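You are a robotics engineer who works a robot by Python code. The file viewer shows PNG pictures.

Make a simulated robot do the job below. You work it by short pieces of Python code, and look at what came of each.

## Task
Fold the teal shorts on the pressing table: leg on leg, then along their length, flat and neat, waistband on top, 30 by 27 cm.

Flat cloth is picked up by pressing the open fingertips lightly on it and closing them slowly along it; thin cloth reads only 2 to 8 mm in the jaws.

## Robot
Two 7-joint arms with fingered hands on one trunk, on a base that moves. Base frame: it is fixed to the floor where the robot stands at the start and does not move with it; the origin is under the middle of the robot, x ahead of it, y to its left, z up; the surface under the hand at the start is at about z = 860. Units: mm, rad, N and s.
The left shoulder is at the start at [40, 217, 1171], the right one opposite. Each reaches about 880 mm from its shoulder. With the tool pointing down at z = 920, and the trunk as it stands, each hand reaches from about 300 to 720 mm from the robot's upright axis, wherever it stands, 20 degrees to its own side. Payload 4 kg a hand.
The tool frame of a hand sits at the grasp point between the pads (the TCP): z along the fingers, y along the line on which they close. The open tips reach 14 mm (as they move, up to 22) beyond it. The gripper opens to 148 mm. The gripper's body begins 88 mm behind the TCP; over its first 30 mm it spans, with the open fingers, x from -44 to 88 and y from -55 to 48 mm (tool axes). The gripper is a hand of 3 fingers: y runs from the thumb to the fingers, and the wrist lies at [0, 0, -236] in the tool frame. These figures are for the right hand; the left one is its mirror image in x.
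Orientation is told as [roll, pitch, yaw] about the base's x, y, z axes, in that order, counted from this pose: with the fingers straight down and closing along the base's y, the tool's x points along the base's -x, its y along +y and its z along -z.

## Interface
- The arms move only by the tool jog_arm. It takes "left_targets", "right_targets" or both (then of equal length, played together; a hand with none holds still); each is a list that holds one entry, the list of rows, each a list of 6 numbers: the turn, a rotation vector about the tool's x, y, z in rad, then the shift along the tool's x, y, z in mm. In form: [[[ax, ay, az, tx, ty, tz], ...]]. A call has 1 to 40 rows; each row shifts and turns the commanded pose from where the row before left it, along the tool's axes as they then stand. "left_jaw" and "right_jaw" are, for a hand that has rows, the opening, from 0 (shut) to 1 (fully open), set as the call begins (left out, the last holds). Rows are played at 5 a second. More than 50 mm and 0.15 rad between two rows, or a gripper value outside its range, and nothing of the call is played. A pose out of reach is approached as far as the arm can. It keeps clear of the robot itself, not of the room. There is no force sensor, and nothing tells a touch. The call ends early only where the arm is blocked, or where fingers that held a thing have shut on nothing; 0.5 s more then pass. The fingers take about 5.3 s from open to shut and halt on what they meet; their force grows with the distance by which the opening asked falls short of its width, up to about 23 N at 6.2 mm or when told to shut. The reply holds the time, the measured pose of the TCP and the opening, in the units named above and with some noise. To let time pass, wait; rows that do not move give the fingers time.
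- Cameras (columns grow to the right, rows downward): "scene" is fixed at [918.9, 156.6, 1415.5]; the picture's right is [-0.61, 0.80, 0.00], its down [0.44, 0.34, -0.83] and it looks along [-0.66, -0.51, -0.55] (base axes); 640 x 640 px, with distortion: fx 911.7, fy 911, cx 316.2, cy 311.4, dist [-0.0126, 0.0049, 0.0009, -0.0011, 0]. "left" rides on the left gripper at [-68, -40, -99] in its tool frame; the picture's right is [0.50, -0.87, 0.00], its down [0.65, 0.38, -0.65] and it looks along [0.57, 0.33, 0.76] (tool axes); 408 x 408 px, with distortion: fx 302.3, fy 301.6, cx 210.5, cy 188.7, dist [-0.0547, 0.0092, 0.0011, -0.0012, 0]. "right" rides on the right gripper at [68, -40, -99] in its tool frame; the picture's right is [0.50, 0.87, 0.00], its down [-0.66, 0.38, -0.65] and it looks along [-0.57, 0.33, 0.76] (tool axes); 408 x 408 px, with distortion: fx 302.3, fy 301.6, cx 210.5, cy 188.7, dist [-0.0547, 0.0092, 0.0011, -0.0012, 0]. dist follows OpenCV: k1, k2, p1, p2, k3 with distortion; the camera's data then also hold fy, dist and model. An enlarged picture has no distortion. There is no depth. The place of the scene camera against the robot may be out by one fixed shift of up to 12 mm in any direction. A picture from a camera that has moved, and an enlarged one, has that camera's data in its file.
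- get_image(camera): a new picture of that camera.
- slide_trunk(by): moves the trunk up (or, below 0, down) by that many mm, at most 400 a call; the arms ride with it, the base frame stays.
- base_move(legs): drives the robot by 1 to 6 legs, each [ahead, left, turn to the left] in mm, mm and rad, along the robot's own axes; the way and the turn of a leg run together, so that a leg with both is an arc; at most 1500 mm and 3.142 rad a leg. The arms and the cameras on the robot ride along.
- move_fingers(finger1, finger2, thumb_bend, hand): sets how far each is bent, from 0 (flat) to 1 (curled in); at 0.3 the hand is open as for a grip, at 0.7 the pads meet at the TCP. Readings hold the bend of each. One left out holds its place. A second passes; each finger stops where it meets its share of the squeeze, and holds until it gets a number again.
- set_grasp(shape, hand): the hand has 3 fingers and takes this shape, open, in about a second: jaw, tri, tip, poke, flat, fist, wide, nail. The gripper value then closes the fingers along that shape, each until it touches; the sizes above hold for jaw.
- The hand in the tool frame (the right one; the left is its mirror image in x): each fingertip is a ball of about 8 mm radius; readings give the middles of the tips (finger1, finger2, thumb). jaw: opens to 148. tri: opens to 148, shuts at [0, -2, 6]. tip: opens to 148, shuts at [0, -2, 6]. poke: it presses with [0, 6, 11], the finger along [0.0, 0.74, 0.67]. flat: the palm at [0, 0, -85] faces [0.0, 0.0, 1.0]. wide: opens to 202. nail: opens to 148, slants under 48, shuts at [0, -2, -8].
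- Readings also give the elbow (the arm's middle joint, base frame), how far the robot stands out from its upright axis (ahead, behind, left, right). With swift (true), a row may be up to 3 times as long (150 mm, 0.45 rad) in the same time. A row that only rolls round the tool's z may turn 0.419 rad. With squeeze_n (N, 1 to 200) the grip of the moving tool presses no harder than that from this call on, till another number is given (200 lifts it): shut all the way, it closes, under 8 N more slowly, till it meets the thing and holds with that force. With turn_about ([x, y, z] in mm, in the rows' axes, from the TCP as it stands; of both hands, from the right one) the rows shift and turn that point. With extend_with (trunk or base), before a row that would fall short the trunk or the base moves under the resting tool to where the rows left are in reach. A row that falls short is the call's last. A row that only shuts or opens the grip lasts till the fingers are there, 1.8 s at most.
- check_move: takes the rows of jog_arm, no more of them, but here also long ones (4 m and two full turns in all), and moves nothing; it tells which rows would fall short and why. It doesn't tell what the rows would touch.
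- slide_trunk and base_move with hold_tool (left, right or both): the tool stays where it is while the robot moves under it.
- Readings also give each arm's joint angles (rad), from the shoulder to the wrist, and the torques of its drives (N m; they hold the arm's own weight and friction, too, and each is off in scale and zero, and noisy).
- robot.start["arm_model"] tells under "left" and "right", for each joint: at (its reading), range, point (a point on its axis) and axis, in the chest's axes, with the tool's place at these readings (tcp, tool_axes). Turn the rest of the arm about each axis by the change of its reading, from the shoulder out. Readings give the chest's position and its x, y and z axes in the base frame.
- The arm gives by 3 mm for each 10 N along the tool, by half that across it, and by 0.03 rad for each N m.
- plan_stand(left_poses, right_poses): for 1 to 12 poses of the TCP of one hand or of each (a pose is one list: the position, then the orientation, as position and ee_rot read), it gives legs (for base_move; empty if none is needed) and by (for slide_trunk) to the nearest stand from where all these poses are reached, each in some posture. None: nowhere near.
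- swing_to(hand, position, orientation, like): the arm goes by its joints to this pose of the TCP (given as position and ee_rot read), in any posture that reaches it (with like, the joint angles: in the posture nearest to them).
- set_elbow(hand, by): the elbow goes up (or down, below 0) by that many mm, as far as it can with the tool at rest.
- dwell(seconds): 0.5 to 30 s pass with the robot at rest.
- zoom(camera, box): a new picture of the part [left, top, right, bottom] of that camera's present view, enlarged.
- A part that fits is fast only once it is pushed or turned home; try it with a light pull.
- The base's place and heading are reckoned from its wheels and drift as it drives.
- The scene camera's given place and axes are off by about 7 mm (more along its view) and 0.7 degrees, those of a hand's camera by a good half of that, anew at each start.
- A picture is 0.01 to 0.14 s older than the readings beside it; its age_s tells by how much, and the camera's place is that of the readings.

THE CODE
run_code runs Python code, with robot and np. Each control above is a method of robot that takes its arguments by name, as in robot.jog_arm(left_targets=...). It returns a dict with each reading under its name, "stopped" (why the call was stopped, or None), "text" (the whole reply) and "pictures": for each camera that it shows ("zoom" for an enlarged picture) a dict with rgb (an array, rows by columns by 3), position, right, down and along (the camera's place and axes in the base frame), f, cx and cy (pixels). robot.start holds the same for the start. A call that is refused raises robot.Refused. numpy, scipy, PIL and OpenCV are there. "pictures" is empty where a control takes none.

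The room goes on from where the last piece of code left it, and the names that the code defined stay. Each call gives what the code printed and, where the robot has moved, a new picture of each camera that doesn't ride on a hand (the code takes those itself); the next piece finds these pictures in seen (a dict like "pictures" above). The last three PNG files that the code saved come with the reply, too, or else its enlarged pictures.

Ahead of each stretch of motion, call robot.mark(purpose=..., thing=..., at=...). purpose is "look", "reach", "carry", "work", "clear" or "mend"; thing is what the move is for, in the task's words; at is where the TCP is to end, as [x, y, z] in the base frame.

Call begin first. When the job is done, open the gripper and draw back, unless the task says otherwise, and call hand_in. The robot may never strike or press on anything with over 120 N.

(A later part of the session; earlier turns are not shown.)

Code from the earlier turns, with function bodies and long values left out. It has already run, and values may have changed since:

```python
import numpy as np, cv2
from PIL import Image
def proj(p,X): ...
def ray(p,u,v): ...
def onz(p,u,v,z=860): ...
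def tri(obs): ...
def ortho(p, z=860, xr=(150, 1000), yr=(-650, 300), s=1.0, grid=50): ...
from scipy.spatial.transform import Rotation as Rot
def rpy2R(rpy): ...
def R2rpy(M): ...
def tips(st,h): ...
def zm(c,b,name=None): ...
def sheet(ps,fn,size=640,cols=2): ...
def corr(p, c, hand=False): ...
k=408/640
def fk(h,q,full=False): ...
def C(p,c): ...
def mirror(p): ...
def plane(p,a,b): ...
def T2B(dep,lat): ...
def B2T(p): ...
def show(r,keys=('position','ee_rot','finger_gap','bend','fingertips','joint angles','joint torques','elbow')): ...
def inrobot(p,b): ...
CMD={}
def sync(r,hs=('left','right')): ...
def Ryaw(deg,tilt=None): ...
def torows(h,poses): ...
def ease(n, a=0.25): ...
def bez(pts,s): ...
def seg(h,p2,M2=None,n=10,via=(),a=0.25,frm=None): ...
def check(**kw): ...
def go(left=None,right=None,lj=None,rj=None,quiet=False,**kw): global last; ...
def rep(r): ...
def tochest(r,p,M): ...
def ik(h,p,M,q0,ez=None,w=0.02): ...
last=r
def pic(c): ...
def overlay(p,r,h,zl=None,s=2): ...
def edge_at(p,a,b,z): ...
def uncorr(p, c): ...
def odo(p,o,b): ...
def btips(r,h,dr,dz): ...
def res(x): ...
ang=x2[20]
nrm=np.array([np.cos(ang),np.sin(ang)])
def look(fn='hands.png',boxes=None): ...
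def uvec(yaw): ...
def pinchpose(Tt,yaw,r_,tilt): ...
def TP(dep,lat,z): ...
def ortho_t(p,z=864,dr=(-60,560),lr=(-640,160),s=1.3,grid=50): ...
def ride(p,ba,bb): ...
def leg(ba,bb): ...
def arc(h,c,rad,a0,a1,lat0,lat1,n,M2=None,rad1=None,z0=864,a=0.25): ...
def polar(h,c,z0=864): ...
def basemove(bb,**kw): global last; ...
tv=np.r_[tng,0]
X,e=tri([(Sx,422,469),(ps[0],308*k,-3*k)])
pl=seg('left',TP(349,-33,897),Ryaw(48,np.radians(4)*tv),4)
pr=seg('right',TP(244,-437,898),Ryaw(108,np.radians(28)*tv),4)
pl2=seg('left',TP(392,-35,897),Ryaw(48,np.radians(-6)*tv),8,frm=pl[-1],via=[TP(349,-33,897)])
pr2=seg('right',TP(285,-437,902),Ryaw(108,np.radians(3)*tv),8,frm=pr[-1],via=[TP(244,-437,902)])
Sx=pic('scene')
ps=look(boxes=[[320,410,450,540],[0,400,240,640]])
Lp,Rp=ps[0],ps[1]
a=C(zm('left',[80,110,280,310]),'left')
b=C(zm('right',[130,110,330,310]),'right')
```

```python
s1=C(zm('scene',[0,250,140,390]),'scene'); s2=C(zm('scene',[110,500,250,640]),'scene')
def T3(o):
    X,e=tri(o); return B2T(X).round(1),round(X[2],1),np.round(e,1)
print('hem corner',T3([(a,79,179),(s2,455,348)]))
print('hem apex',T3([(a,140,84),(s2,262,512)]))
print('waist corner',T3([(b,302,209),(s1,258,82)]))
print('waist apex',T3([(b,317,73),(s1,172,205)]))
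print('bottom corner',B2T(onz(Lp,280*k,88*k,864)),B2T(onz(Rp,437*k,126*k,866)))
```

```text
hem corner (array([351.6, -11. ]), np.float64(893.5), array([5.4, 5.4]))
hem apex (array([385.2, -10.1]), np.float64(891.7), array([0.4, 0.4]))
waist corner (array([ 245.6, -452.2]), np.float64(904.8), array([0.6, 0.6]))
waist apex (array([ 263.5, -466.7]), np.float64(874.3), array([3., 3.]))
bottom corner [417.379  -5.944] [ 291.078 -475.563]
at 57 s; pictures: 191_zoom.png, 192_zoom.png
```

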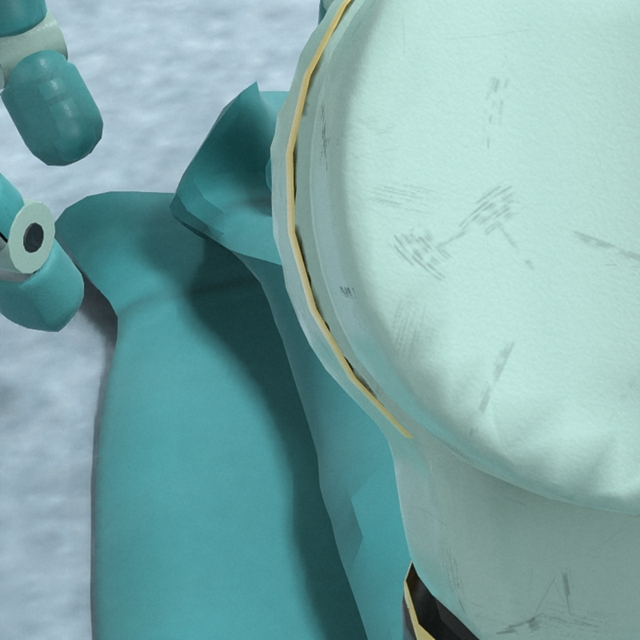

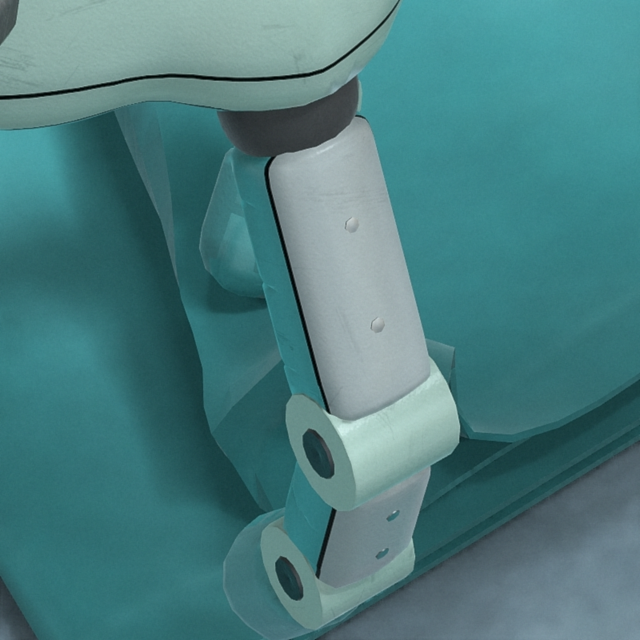

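```python
def fpose(h,i,A,M,ft=None):
    ft=np.array(last[h+'_fingertips'][i]) if ft is None else np.asarray(ft)
    return (np.asarray(A,float)-M@ft,M)
from scipy.interpolate import PchipInterpolator
def spline(h,keys,times,i=None):
    # keys: list of (pos,M); times: row index of each key; starts from CMD
    ks=[CMD[h]]+list(keys); ts=[0]+list(times)
    off=np.zeros(3) if i is None else np.array(last[h+'_fingertips'][i])
    M0=ks[0][1]
    Y=np.array([np.r_[p+M@off,Rot.from_matrix(M@M0.T).as_rotvec()] for p,M in ks])
    f=PchipInterpolator([-1]+ts+[ts[-1]+1],np.vstack([Y[0],Y,Y[-1]]))
    out=[]
    for t in range(1,ts[-1]+1):
        y=f(t); M=Rot.from_rotvec(y[3:]).as_matrix()@M0; out.append((y[:3]-M@off,M))
    return out
def Mt(yaw,tilt): return Ryaw(yaw,np.radians(tilt)*tv)
pl=spline('left',[fpose('left',1,TP(352,-54,910),Mt(48,-15)),fpose('left',1,TP(318,-42,897),Mt(48,-23)),fpose('left',1,TP(325,-33,881),Mt(48,-23)),fpose('left',1,TP(380,-28,880),Mt(48,-23)),fpose('left',1,TP(432,-28,880),Mt(48,-23))],[3,6,8,13,18],1)
pr=spline('right',[fpose('right',1,TP(238,-425,893),Mt(108,-15)),fpose('right',1,TP(228,-440,887),Mt(108,-22)),fpose('right',1,TP(270,-448,886),Mt(108,-22)),fpose('right',1,TP(315,-450,885),Mt(108,-22))],[4,8,13,18],1)
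print(check(left=pl,right=pr))
robot.mark(purpose='work',thing='teal shorts, brush the turned edge flat',at=pl[-1][0].tolist())
r=go(pl,pr)
Sx=pic('scene'); Image.fromarray(ortho_t(Sx)).save('top.png')
ps=look(boxes=[[0,230,200,430],[0,400,240,640]])
```

```text
every row is in reach
left fingertips at the last pose, as now bent (base frame): [[733.0, -145.0, 893.0], [694.0, -194.0, 882.0], [751.0, -205.0, 907.0]]
right fingertips at the last pose, as now bent (base frame): [[502.0, -638.0, 899.0], [485.0, -578.0, 886.0], [542.0, -590.0, 910.0]]
t 61.8 stopped None trunk [-341.0, 164.0]
  left [723.9, -180.7, 899.2] err [-2.9  0.2  2.1] [0.    0.001 0.001] gap 58.8 bend [0.54, 0.55, 0.54] tips [[-31.7, 18.7, 5.5], [32.3, 17.6, 5.5], [-0.2, -37.1, 5.9]]
     tipz [893.7 882.1 906.5] q [1.508, 0.361, -1.632, 1.07, -2.258, 1.382, -0.11] tau [23.06, 0.66, 6.34, -0.6, -0.26, -0.32, 0.03] elbow [442.0, 49.0, 1148.0]
  right [506.7, -601.1, 904.1] err [-0.6  0.6  1.7] [-0.004 -0.002 -0.002] gap 58.0 bend [0.55, 0.54, 0.55] tips [[32.0, 18.0, 5.8], [-32.4, 18.6, 5.7], [0.0, -36.6, 7.1]]
     tipz [899.4 886.4 909.2] q [1.529, 0.876, -1.656, 1.684, -2.323, 1.421, -0.063] tau [17.46, -0.23, 6.73, 0.49, -0.38, -0.28, 0.05] elbow [168.0, -704.0, 1159.0]
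at 62 s; pictures: scene, top.png, hands.png
```

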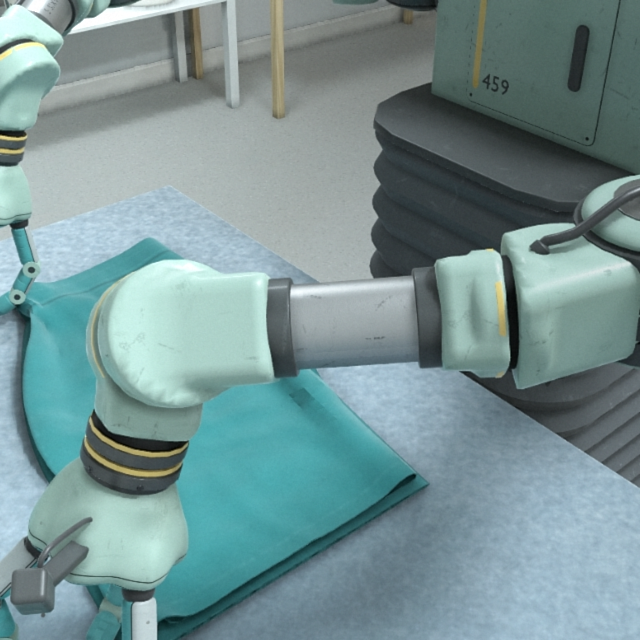

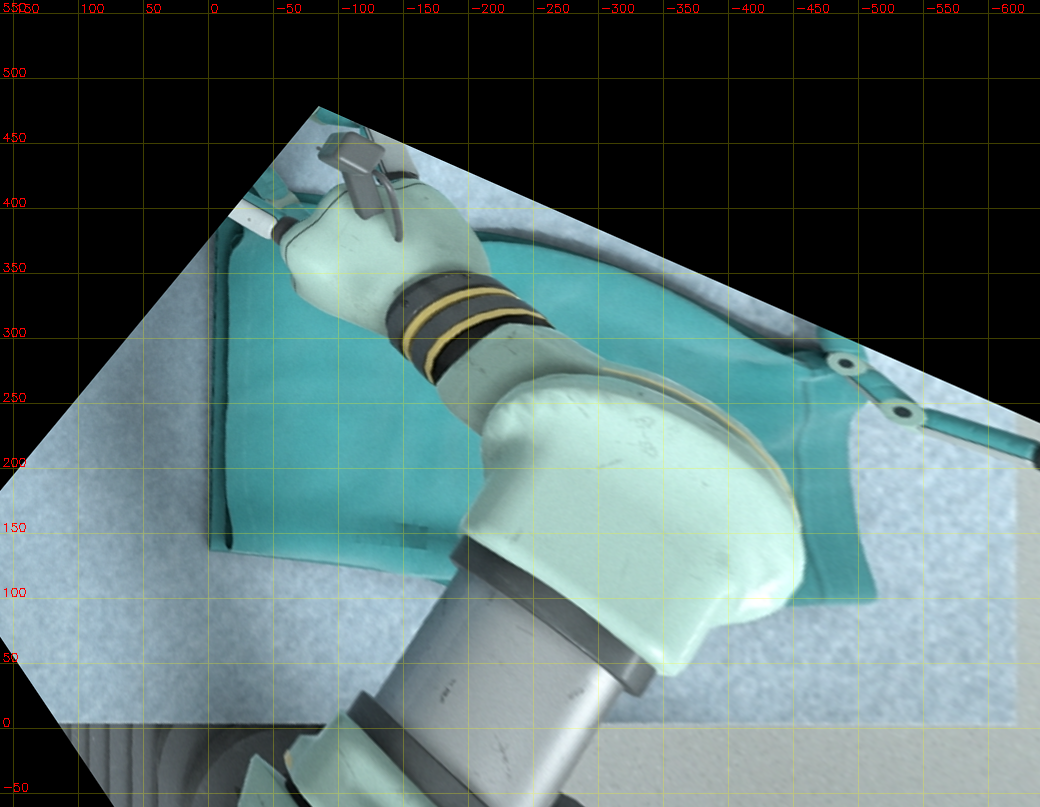

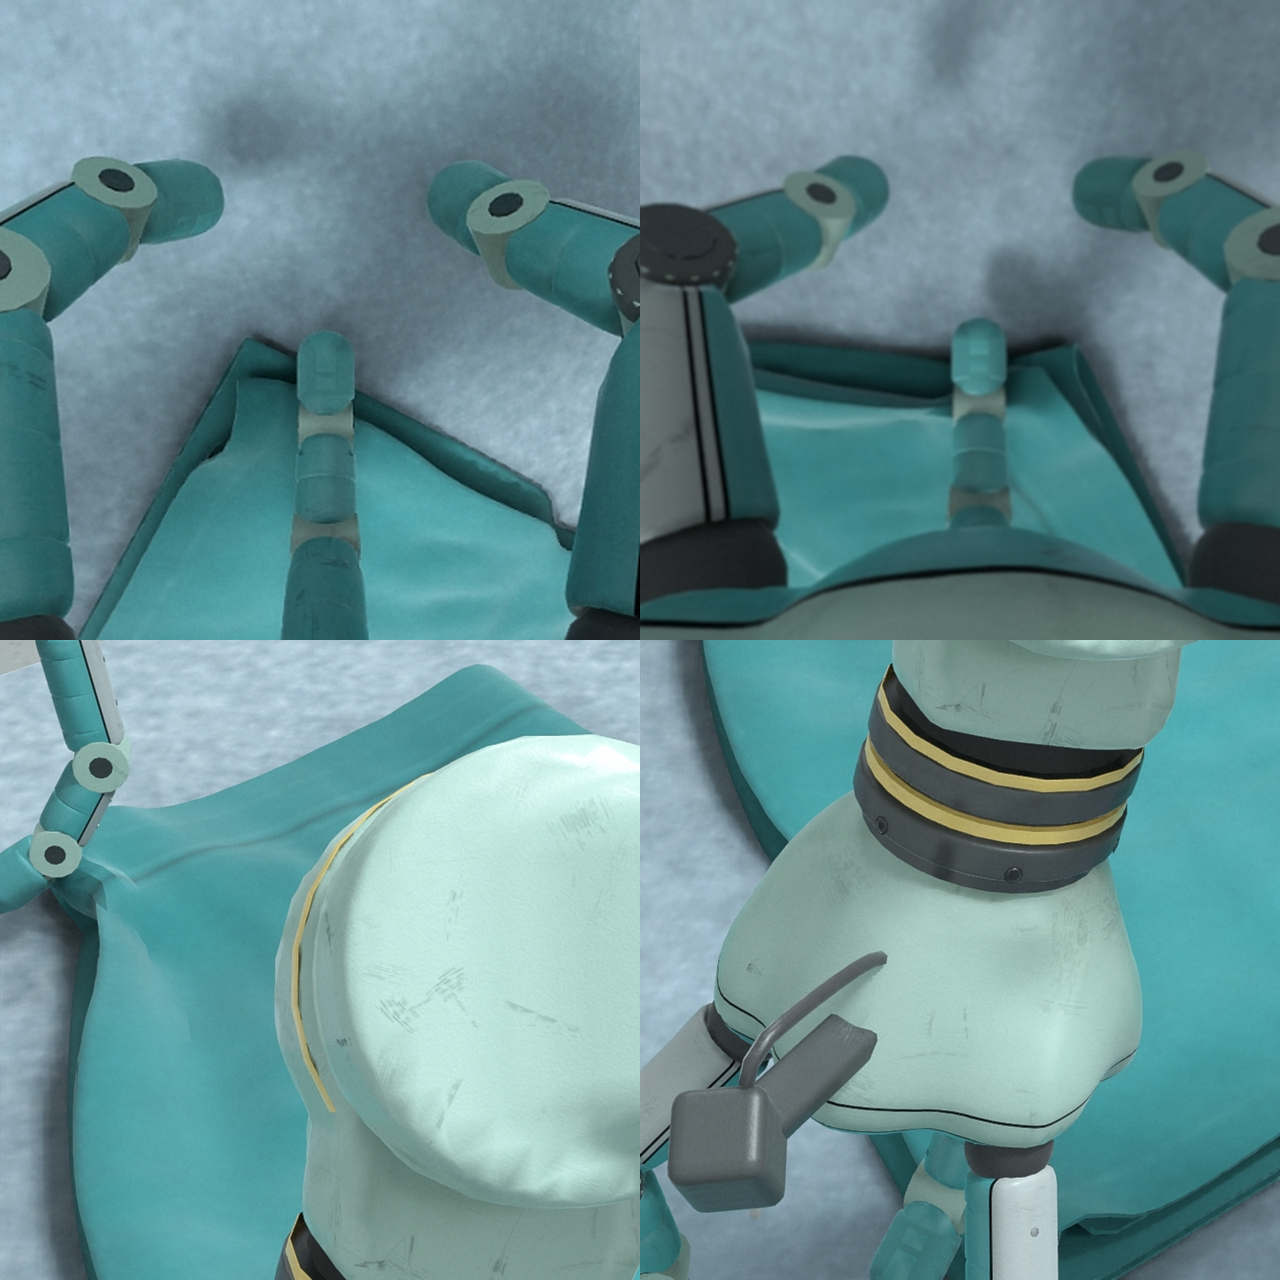

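```python
ADEG=np.degrees(ang); nv=np.r_[nrm,0]
def virt(poses,bv):
    bn=last['robot x, y, heading']; Rz=Rot.from_euler('z',bn[2]-bv[2]).as_matrix()
    return [(ride(p,bv,bn),Rz@M) for p,M in poses]
def Mh(u,lean=0,side=0,flip=0):
    # u: table angle of the thumb; lean: outer fingers lower; side: wrist toward +depth; flip: wrist toward +lat
    yaw=u+90+ADEG
    M=Ryaw(yaw,np.radians(lean)*np.cross(uvec(yaw),[0,0,1]))
    M=Rot.from_rotvec(np.radians(side)*tv).as_matrix()@M
    return Rot.from_rotvec(-np.radians(flip)*nv).as_matrix()@M
b3=[*T2B(-285,-340),ang+np.radians(30)]; b4=[*T2B(-285,-160),ang+np.radians(30)]
hl=virt([(TP(112,-450,985),Mh(60,7))],b3)[0]; hr=virt([(TP(278,-450,985),Mh(120,7))],b3)[0]
pl=seg('left',hl[0],hl[1],20,via=[CMD['left'][0]+[-40,0,130]]); pr=seg('right',hr[0],hr[1],20,via=[CMD['right'][0]+[0,0,100]])
print(B2T(hl[0]),B2T(hr[0])); print(check(left=pl,right=pr))
gl=virt([(TP(129,-459,880),Mh(60,7)),(TP(139,-438,880),Mh(60,7)),(TP(139,-410,960),Mh(60,3,-6,5)),(TP(141,-345,1025),Mh(60,0,-10,15))],b3)+virt([(TP(144,-165,1025),Mh(60,0,-10,15)),(TP(148,-110,970),Mh(60,0,-10,35)),(TP(150,-85,905),Mh(60,0,-10,45)),(TP(150,-30,905),Mh(60,0,-10,35))],b4)
gr=virt([(TP(265,-456,880),Mh(120,7)),(TP(255,-435,880),Mh(120,7)),(TP(255,-410,960),Mh(120,3,6,5)),(TP(259,-345,1025),Mh(120,0,10,15))],b3)+virt([(TP(262,-165,1025),Mh(120,0,10,15)),(TP(266,-110,970),Mh(120,0,10,35)),(TP(268,-85,905),Mh(120,0,10,45)),(TP(268,-30,905),Mh(120,0,10,35))],b4)
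print(check(left=pl+gl,right=pr+gr))
```

```text
[  29.406 -460.19 ] [ 173.35  -542.872]
left hand would fall short: row 17, 18, 19, 20 (row 17: joint 2 at its end (1 is at the shoulder); short by 30.0 mm and 0.017 rad; no clear posture reaches the last pose from here; it does with the base -71.0 mm ahead and -71.0 to the left; it does with the tool turned by [-0.454, 0.244, -0.052] rad about the base axes; with extend_with the robot looks for a place from which the rows are in reach)
left fingertips at the last pose, as now bent (base frame): [[175.0, -497.0, 978.0], [195.0, -558.0, 978.0], [238.0, -511.0, 985.0]]
right fingertips at the last pose, as now bent (base frame): [[352.0, -659.0, 978.0], [290.0, -645.0, 978.0], [334.0, -599.0, 985.0]]
left hand would fall short: row 17, 18, 19, 20, 21, 22, 23 (row 17: joint 2 at its end (1 is at the shoulder); short by 30.0 mm and 0.017 rad; another posture of the arm reaches the last pose; with extend_with the robot looks for a place from which the rows are in reach)
left fingertips at the last pose, as now bent (base frame): [[363.0, -354.0, 897.0], [389.0, -407.0, 923.0], [425.0, -369.0, 886.0]]
right fingertips at the last pose, as now bent (base frame): [[504.0, -483.0, 896.0], [449.0, -461.0, 922.0], [486.0, -422.0, 886.0]]
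at 62 s; pictures: scene
```

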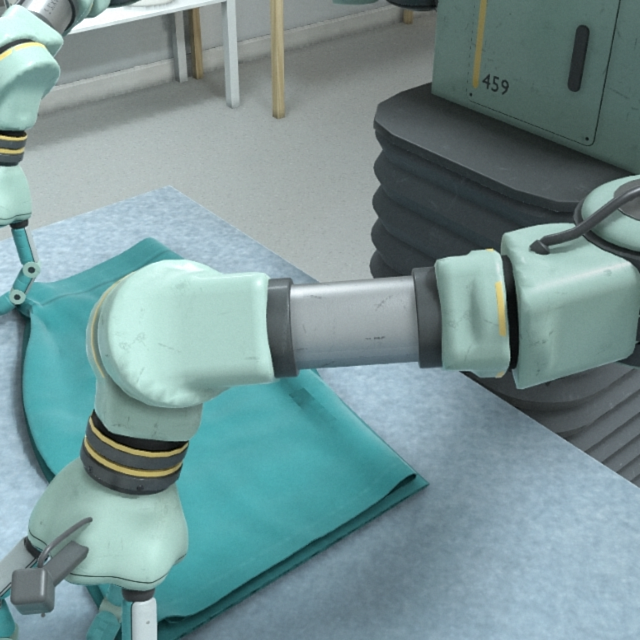

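```python
def dense(h,keys,frm):
    out=[];cur=frm
    for kx in keys:
        n=max(1,int(np.linalg.norm(kx[0]-cur[0])/40)+1,int(Rot.from_matrix(kx[1]@cur[1].T).magnitude()/0.14)+1)
        out+=seg(h,kx[0],kx[1],n,a=0,frm=cur);cur=kx
    return out
for hd,L3,L4 in((10,-375,-130),(5,-345,-100)):
    b3=[*T2B(-270,L3),ang+np.radians(hd)]; b4=[*T2B(-270,L4),ang+np.radians(hd)]; d=L4-L3
    hl=virt([(TP(118,-445,985),Mh(60,7))],b3)[0]; hr=virt([(TP(278,-450,985),Mh(120,7))],b3)[0]
    pl=seg('left',hl[0],hl[1],20,via=[CMD['left'][0]+[-40,0,130]]); pr=seg('right',hr[0],hr[1],20,via=[CMD['right'][0]+[0,0,100]])
    gl=virt([(TP(129,-459,880),Mh(60,7)),(TP(139,-438,880),Mh(60,7)),(TP(139,-420,950),Mh(60,3,-6,5)),(TP(141,-378,1005),Mh(60,0,-8,12))],b3)+virt([(TP(148,-105,960),Mh(60,0,-8,22)),(TP(150,-85,905),Mh(60,0,-8,28)),(TP(150,-10,905),Mh(60,0,-8,-15))],b4)
    gr=virt([(TP(265,-456,880),Mh(120,7)),(TP(255,-435,880),Mh(120,7)),(TP(255,-420,950),Mh(120,3,6,5)),(TP(259,-378,1005),Mh(120,0,8,12))],b3)+virt([(TP(266,-105,960),Mh(120,0,8,22)),(TP(268,-85,905),Mh(120,0,8,28)),(TP(268,-10,905),Mh(120,0,8,-15))],b4)
    print(hd,B2T(hl[0]),B2T(hr[0])); print(check(left=pl+gl,right=pr+gr))
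```

```text
10 [ 110.196 -302.56 ] [ 266.969 -334.922]
every row is in reach
left fingertips at the last pose, as now bent (base frame): [[389.0, -209.0, 896.0], [427.0, -260.0, 895.0], [451.0, -204.0, 912.0]]
right fingertips at the last pose, as now bent (base frame): [[566.0, -282.0, 895.0], [503.0, -292.0, 894.0], [527.0, -234.0, 911.0]]
5 [ 118.048 -299.667] [ 277.045 -318.242]
every row is in reach
left fingertips at the last pose, as now bent (base frame): [[382.0, -202.0, 895.0], [424.0, -250.0, 895.0], [443.0, -191.0, 912.0]]
right fingertips at the last pose, as now bent (base frame): [[565.0, -261.0, 895.0], [503.0, -276.0, 894.0], [522.0, -216.0, 910.0]]
at 62 s; pictures: scene
```

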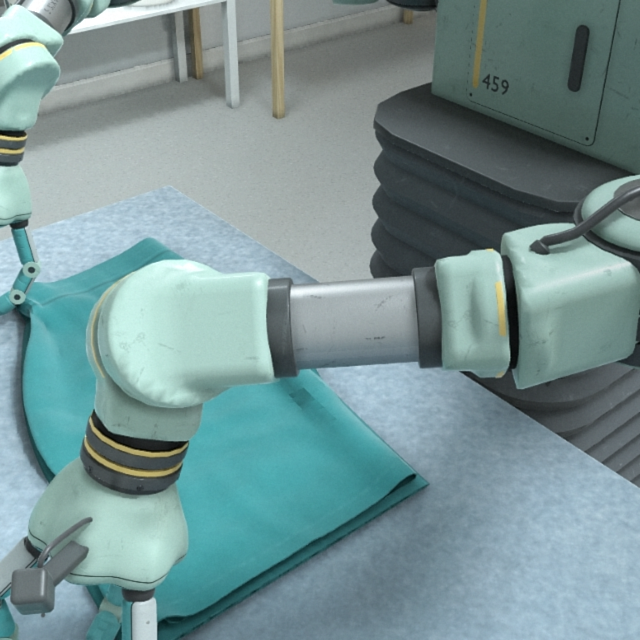

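```python
hd,L3,L4=10,-380,-135
b3=[*T2B(-270,L3),ang+np.radians(hd)]; b4=[*T2B(-270,L4),ang+np.radians(hd)]
hl=virt([(TP(118,-445,985),Mh(60,7))],b3)[0]; hr=virt([(TP(278,-450,985),Mh(120,7))],b3)[0]
pl=seg('left',hl[0],hl[1],20,via=[CMD['left'][0]+[-40,0,130]]); pr=seg('right',hr[0],hr[1],20,via=[CMD['right'][0]+[0,0,100]])
for sep in (110,100,90,80,60,30):
    gl=virt([(TP(197-sep/2,-438,880),Mh(60,7))],b3); gr=virt([(TP(197+sep/2,-435,880),Mh(120,7))],b3)
    print(sep,check(left=pl+gl,right=pr+gr).split('left fingertips')[0])
```

```text
110 every row is in reach

100 every row is in reach

90 every row is in reach

80 every row is in reach

60 left hand would fall short: row 21 (row 21: the arm would meet the other arm; short by 19.0 mm and 0.0 rad; another posture of the arm reaches the last pose; with extend_with the robot looks for a place from which the rows are in reach)
right hand would fall short: row 21 (row 21: the arm would meet the other arm; short by 10.0 mm and 0.0 rad; another posture of the arm reaches the last pose; with extend_with the robot looks for a place from which the rows are in reach)

30 left hand would fall short: row 21 (row 21: the arm would meet the other arm; short by 32.0 mm and 0.0 rad; another posture of the arm reaches the last pose; with extend_with the robot looks for a place from which the rows are in reach)
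right hand would fall short: row 21 (row 21: the arm would meet the other arm; short by 33.0 mm and 0.0 rad; another posture of the arm reaches the last pose; with extend_with the robot looks for a place from which the rows are in reach)
at 62 s; pictures: scene
```

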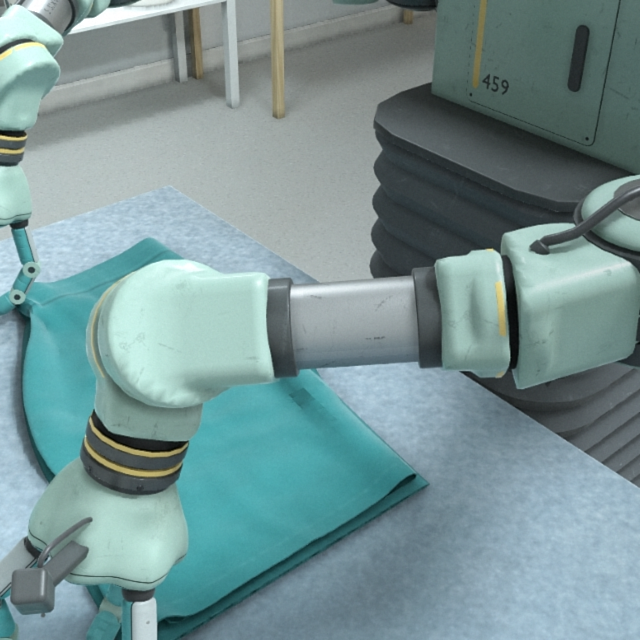

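```python
print('clock',last['clock'],B2T(CMD['left'][0]),B2T(CMD['right'][0]))
hl=virt([(TP(118,-445,1000),Mh(60,7))],b3)[0]; hr=virt([(TP(278,-450,1000),Mh(120,7))],b3)[0]
pl=seg('left',hl[0],hl[1],18,via=[CMD['left'][0]+[-20,0,150]]); pr=seg('right',hr[0],hr[1],18,via=[CMD['right'][0]+[10,0,120]])
t=check(left=pl,right=pr); print(t)
if t.startswith('every row'):
    robot.mark(purpose='reach',thing='teal shorts, waistband corners',at=TP(265,-456,880).tolist())
    r=go(pl,pr)
    Lmid,Rmid,Smid=pic('left'),pic('right'),pic('scene')
    r=basemove(b3)
    Sx=pic('scene'); Image.fromarray(ortho_t(Sx,z=868)).save('top.png')
    ps=look(boxes=[[0,200,240,440],[0,400,240,640]])
```

```text
clock 61.8 [458.32   -8.087] [ 342.001 -468.132]
every row is in reach
left fingertips at the last pose, as now bent (base frame): [[285.0, -368.0, 993.0], [324.0, -418.0, 994.0], [349.0, -360.0, 1000.0]]
right fingertips at the last pose, as now bent (base frame): [[500.0, -463.0, 993.0], [437.0, -471.0, 993.0], [462.0, -412.0, 1000.0]]
Traceback (most recent call last):
  File "code45", line 8, in <module>
    r=go(pl,pr)
  File "code15", line 36, in go
    r=robot.jog_arm(**a,**kw); last=r
Refused: row 14 steps farther than a row can; nothing moved
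at 62 s; pictures: scene
```

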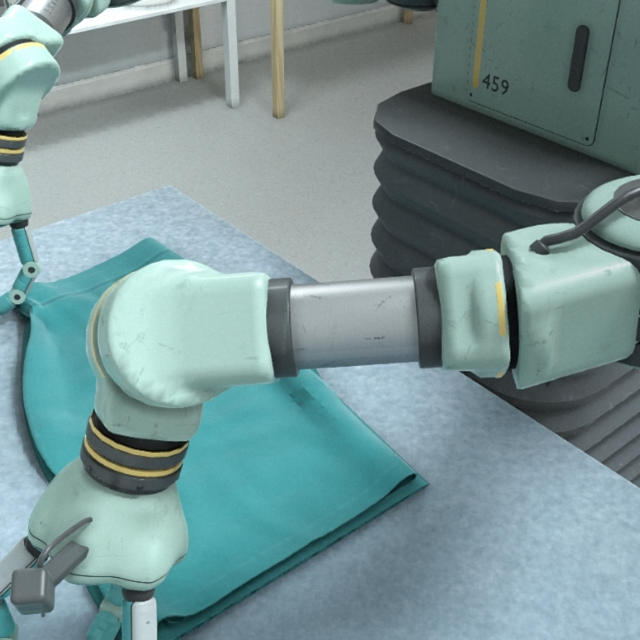

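```python
pl=seg('left',hl[0],hl[1],21,via=[CMD['left'][0]+[-70,-40,150]]); pr=seg('right',hr[0],hr[1],21,via=[CMD['right'][0]+[10,0,120]])
def maxstep(**kw): return {h:(np.linalg.norm(np.array(torows(h,ps))[:,3:],axis=1).max().round(1),np.linalg.norm(np.array(torows(h,ps))[:,:3],axis=1).max().round(3)) for h,ps in kw.items()}
print(maxstep(left=pl,right=pr))
t=check(left=pl,right=pr); print(t)
if t.startswith('every row'):
    robot.mark(purpose='reach',thing='teal shorts, waistband corners',at=TP(265,-456,880).tolist())
    r=go(pl,pr)
    Lmid,Rmid,Smid=pic('left'),pic('right'),pic('scene')
    r=basemove(b3)
    Sx=pic('scene'); Image.fromarray(ortho_t(Sx,z=868)).save('top.png')
    ps=look(boxes=[[0,200,240,440],[0,400,240,640]])
```

```text
{'left': (np.float64(40.4), np.float64(0.088)), 'right': (np.float64(16.5), np.float64(0.09))}
every row is in reach
left fingertips at the last pose, as now bent (base frame): [[285.0, -368.0, 994.0], [324.0, -418.0, 994.0], [349.0, -360.0, 1001.0]]
right fingertips at the last pose, as now bent (base frame): [[500.0, -463.0, 993.0], [437.0, -471.0, 993.0], [462.0, -412.0, 1000.0]]
t 66.5 stopped None trunk [-341.0, 164.0]
  left [318.4, -382.0, 1001.5] err [-3.6  0.4  1.5] [-0.002 -0.001  0.001] gap 58.8 bend [0.54, 0.55, 0.54] tips [[-31.7, 18.7, 5.5], [32.3, 17.6, 5.5], [-0.2, -37.1, 5.9]]
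     tipz [ 993.7  994.  1000.2] q [1.63, -0.18, -1.41, 1.667, -2.4, 2.304, 1.873] tau [16.5, 0.59, 7.49, -0.33, -0.02, 0.04, 0.06] elbow [399.0, -142.0, 1196.0]
  right [466.7, -449.2, 1000.8] err [-0.3  0.9  0.8] [-0.005 -0.003 -0.004] gap 58.0 bend [0.55, 0.54, 0.55] tips [[32.0, 18.0, 5.8], [-32.4, 18.6, 5.7], [0.0, -36.6, 7.1]]
     tipz [993.  992.9 998. ] q [1.82, 0.597, -1.754, 1.587, -1.817, 1.754, -1.497] tau [19.13, -1.94, 6.24, -0.97, -0.07, 0.01, -0.01] elbow [238.0, -638.0, 1244.0]
base [-70.3, -373.8, -0.062] [-272.601 -379.928]
t 68.7 stopped None trunk [-341.0, 164.0]
  left [289.8, -531.9, 1001.5] err [-1.9 -4.   1.5] [-0.    -0.003 -0.002] gap 58.8 bend [0.54, 0.55, 0.54] tips [[-31.7, 18.7, 5.5], [32.3, 17.6, 5.5], [-0.2, -37.1, 5.9]]
     tipz [ 993.7  993.9 1000.2] q [1.63, -0.182, -1.41, 1.662, -2.4, 2.302, 1.871] tau [17.06, 1.81, 7.6, -0.62, -0.02, 0.06, 0.08] elbow [329.0, -280.0, 1196.0]
  right [447.0, -573.0, 1001.2] err [ 1.  -2.7  1.2] [ 0.001 -0.005 -0.002] gap 58.0 bend [0.55, 0.54, 0.55] tips [[32.0, 18.0, 5.8], [-32.4, 18.6, 5.7], [0.0, -36.6, 7.1]]
     tipz [993.4 993.1 998.6] q [1.82, 0.6, -1.752, 1.587, -1.813, 1.754, -1.504] tau [18.15, -2.45, 6.49, -0.65, 0.01, -0.06, 0.01] elbow [253.0, -796.0, 1244.0]
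at 69 s; pictures: scene, top.png, hands.png
```

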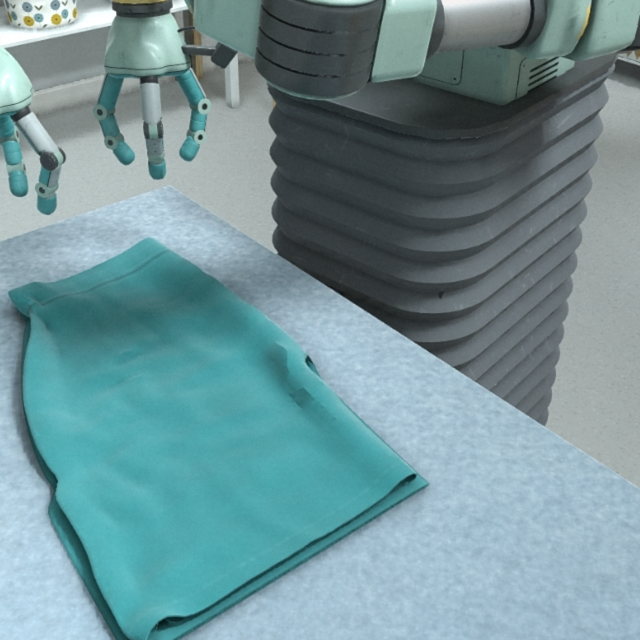

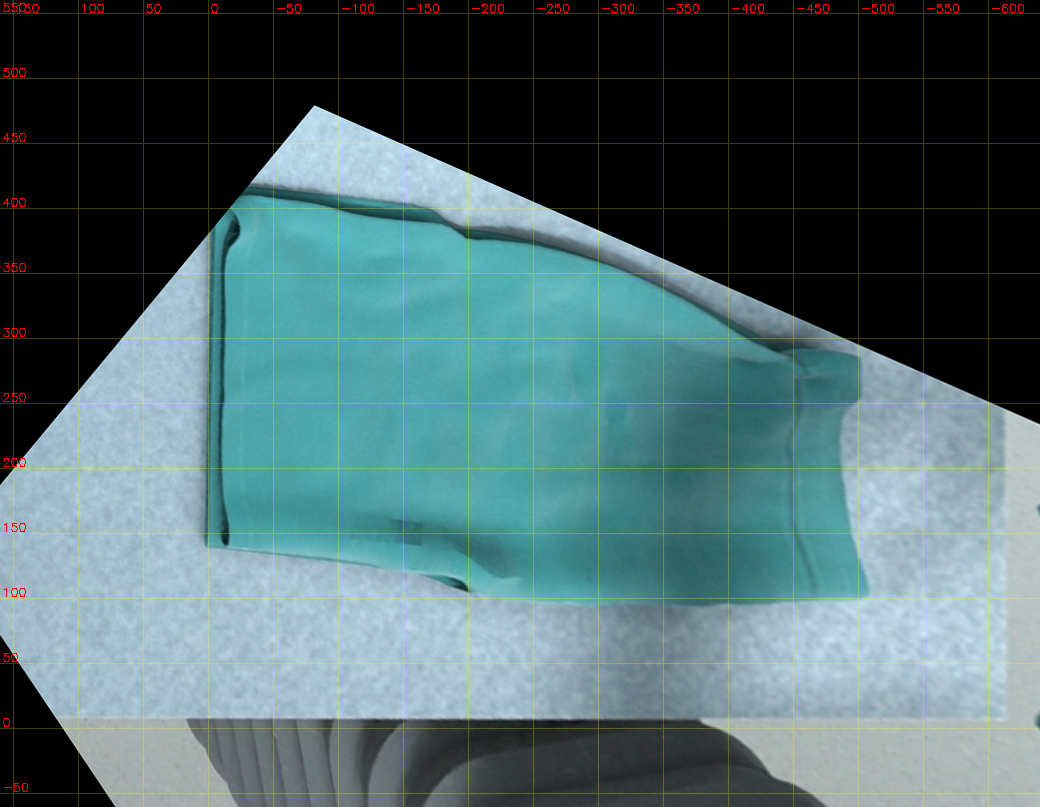

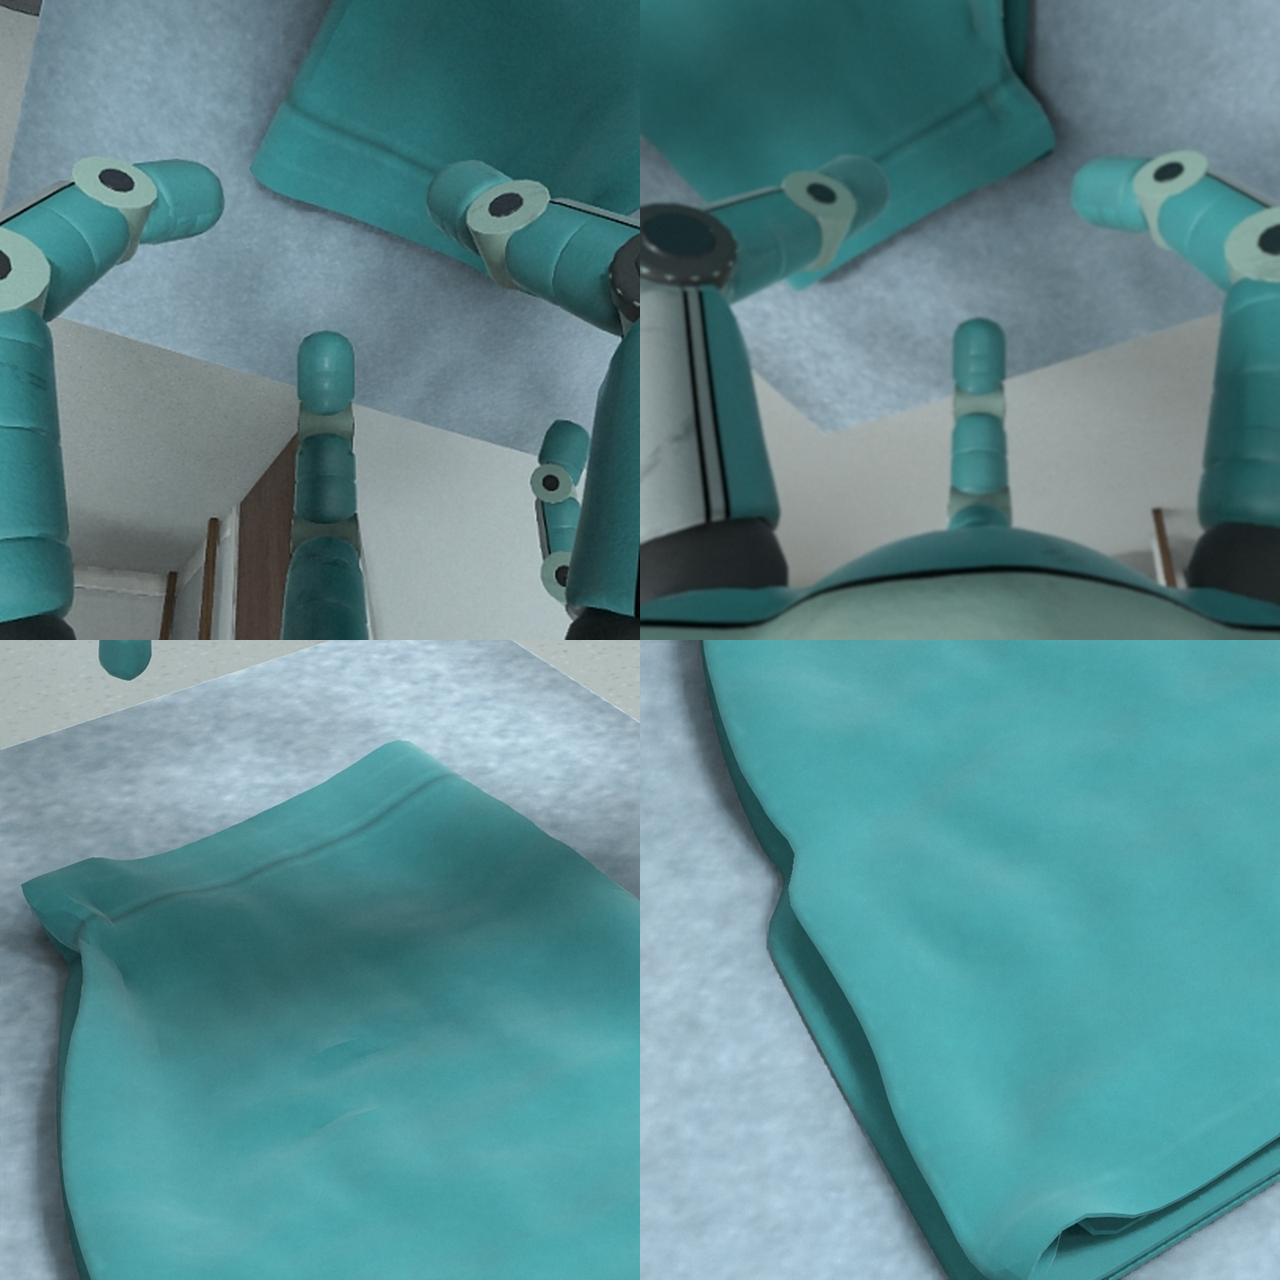

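```python
Lp,Rp=ps[0],ps[1]; sw=C(ps[2],'scene')
zt=C(zm('scene',[0,60,240,300]),'scene')
Image.fromarray(overlay(zt,last,None,None,1)).save('ov.png')
print('fold corner top',T3([(Lp,253*k,178*k),(sw,400,100)]))
print('outer corner top',T3([(Rp,415*k,146*k),(sw,22,246)]))
print('table corner R',B2T(onz(Rp,190*k,432*k,860)),'scene',B2T(onz(Sx,168,186,860)))
print('edge L',B2T(onz(Lp,40*k,0,860)),B2T(onz(Lp,5*k,200*k,860)),'end',B2T(onz(Lp,60*k,320*k,860)),B2T(onz(Lp,535*k,453*k,860)))
Image.fromarray(np.hstack([ortho_t(Lp,z=868,dr=(60,330),lr=(-520,-370),s=3.2,grid=20),ortho_t(Rp,z=868,dr=(60,330),lr=(-520,-370),s=3.2,grid=20),ortho_t(Rmid,z=868,dr=(60,330),lr=(-520,-370),s=3.2,grid=20)])).save('top.png')
sheet([Lmid,Rmid],'sh.png')
```

```text
fold corner top (array([ 109.1, -485.7]), np.float64(878.3), array([3.1, 3.1]))
outer corner top (array([ 295.1, -472.3]), np.float64(884.8), array([0.5, 0.5]))
table corner R [   9.863 -624.995] scene [   1.816 -625.504]
edge L [  -3.177 -456.55 ] [  -1.307 -558.762] end [  40.32  -630.638] [ 464.397 -626.709]
at 69 s; pictures: ov.png, top.png, sh.png
```

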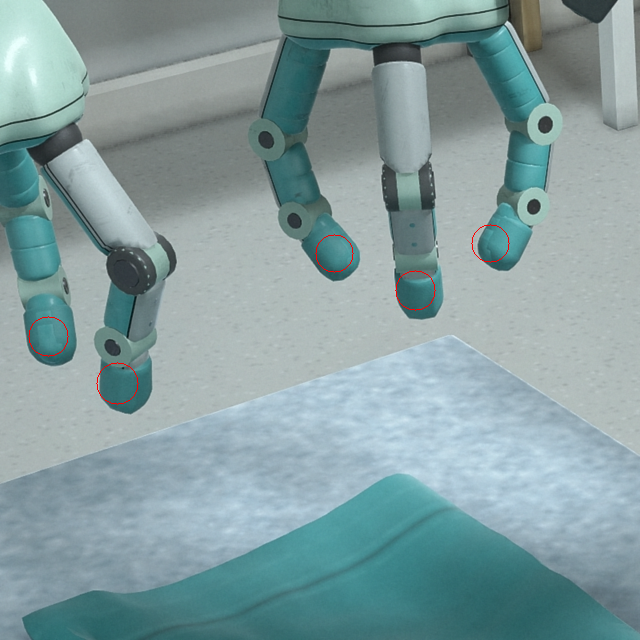

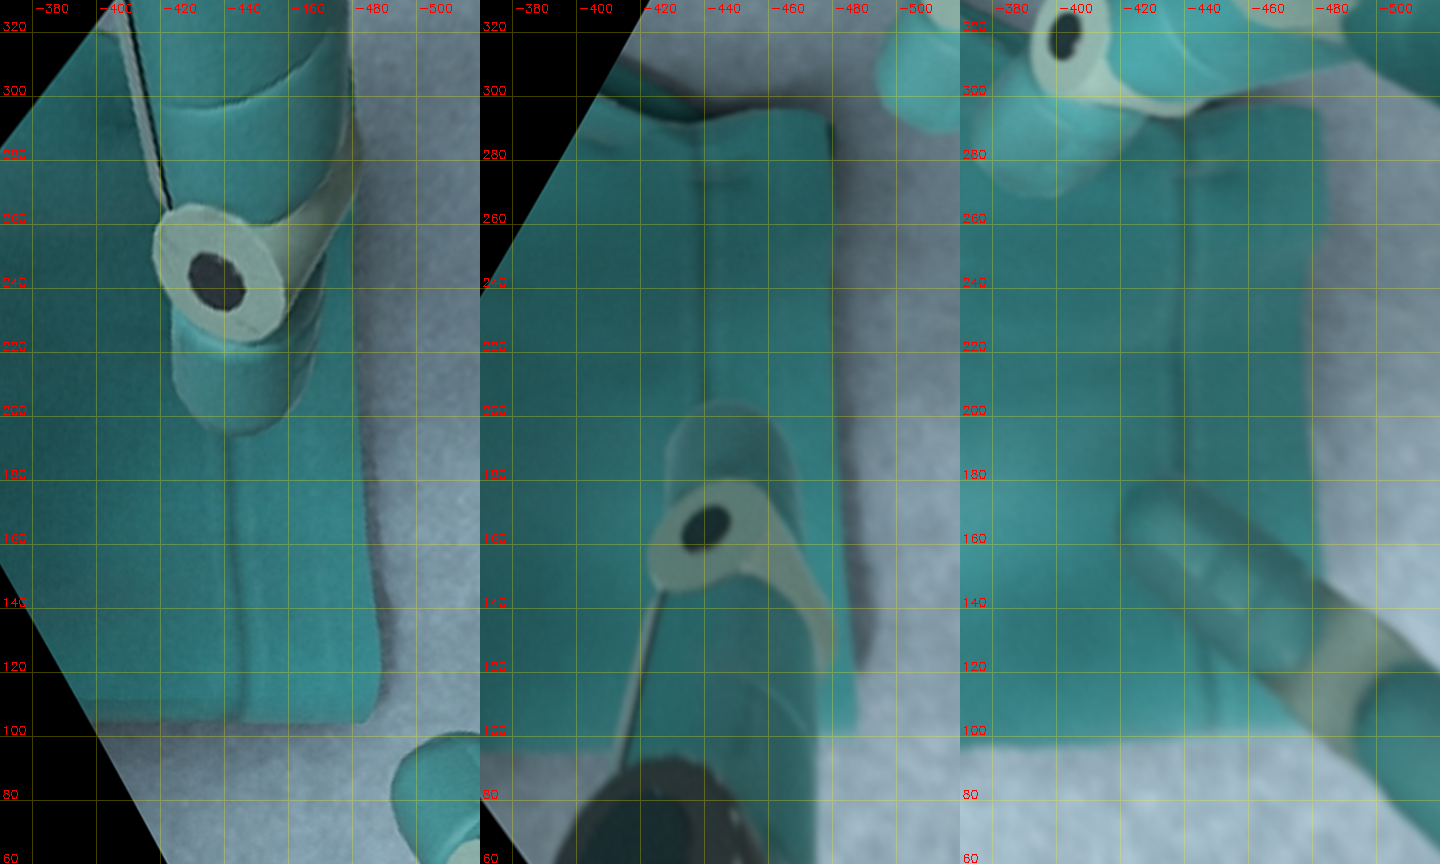

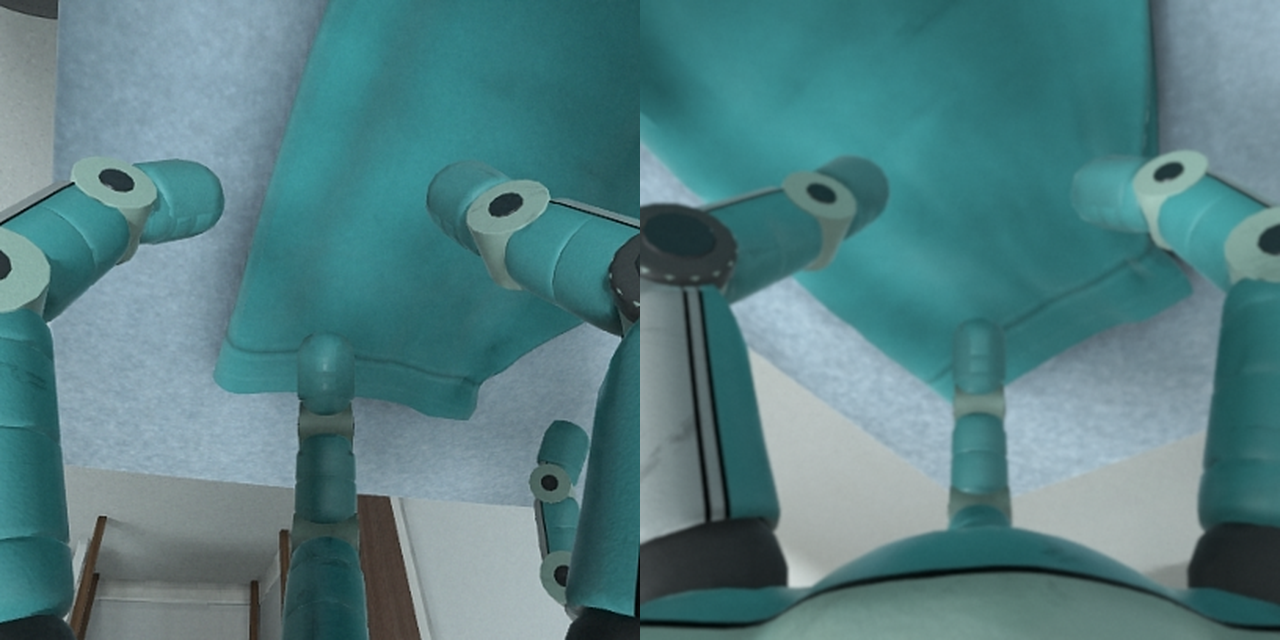

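```python
sync(last); CMD['left']=(CMD['left'][0]+[3.0,-.4,-1.5],CMD['left'][1]); CMD['right']=(CMD['right'][0]+[.3,-.5,-1],CMD['right'][1])
UU={'left':60,'right':120}
def pp(h,Tt,r_,lean):
    M=Mh(UU[h],lean); return (np.asarray(Tt,float)-M@[0,-r_,6],M)
TH={'left':TP(154,-430,873.3),'right':TP(248,-425,873.3)}   # left arm sags about 3 mm toward the robot
g={h:pp(h,TH[h],37,6) for h in TH}
PL={h:seg(h,g[h][0],g[h][1],12,via=[g[h][0]+[0,0,70]],a=0.4) for h in TH}
rs=[33.8,30.6,27.4,24.2,21]; ls=[6.6,7.3,8,9,10]
PC={h:[pp(h,TH[h],a_,b_) for a_,b_ in zip(rs,ls)] for h in TH}
t=check(left=PL['left']+PC['left'],right=PL['right']+PC['right']); print(t)
if t.startswith('every row'):
    robot.mark(purpose='reach',thing='teal shorts, waistband corners',at=g['right'][0].tolist())
    r=go(PL['left'],PL['right'])
    for h in CMD: print(h,[(B2T(t).round(0).tolist(),round(t[2],1)) for t in tips(last,h)])
    ps=look(boxes=[[0,200,130,330],[100,180,230,310]])
```

```text
every row is in reach
left fingertips at the last pose, as now bent (base frame): [[281.0, -526.0, 868.0], [328.0, -569.0, 868.0], [342.0, -508.0, 878.0]]
right fingertips at the last pose, as now bent (base frame): [[467.0, -564.0, 867.0], [406.0, -583.0, 867.0], [421.0, -521.0, 877.0]]
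t 71.7 stopped None trunk [-341.0, 164.0]
  left [304.7, -546.2, 877.7] err [-2.8  2.1  2.3] [-0.003 -0.001 -0.004] gap 58.8 bend [0.54, 0.55, 0.54] tips [[-31.7, 18.7, 5.5], [32.3, 17.6, 5.5], [-0.2, -37.1, 5.9]]
     tipz [870.2 870.5 875.6] q [1.417, -0.195, -1.587, 1.566, -2.471, 2.058, 1.937] tau [16.31, -0.38, 6.85, 0.42, 0.08, 0.11, 0.02] elbow [324.0, -285.0, 1116.0]
  right [436.7, -571.8, 878.4] err [0.2 2.  3. ] [-0.004 -0.001  0.001] gap 58.0 bend [0.55, 0.54, 0.55] tips [[32.0, 18.0, 5.8], [-32.4, 18.6, 5.7], [0.0, -36.6, 7.1]]
     tipz [870.8 870.9 875. ] q [1.602, 0.609, -1.794, 1.642, -1.937, 1.55, -1.37] tau [16.6, -0.82, 4.98, 0.78, 0.06, -0.21, 0.03] elbow [260.0, -799.0, 1173.0]
left [([96.0, -461.0], np.float64(870.2)), ([151.0, -492.0], np.float64(870.5)), ([151.0, -428.0], np.float64(875.6))]
right [([303.0, -454.0], np.float64(870.8)), ([247.0, -487.0], np.float64(870.9)), ([248.0, -423.0], np.float64(875.0))]
at 72 s; pictures: scene, hands.png
```

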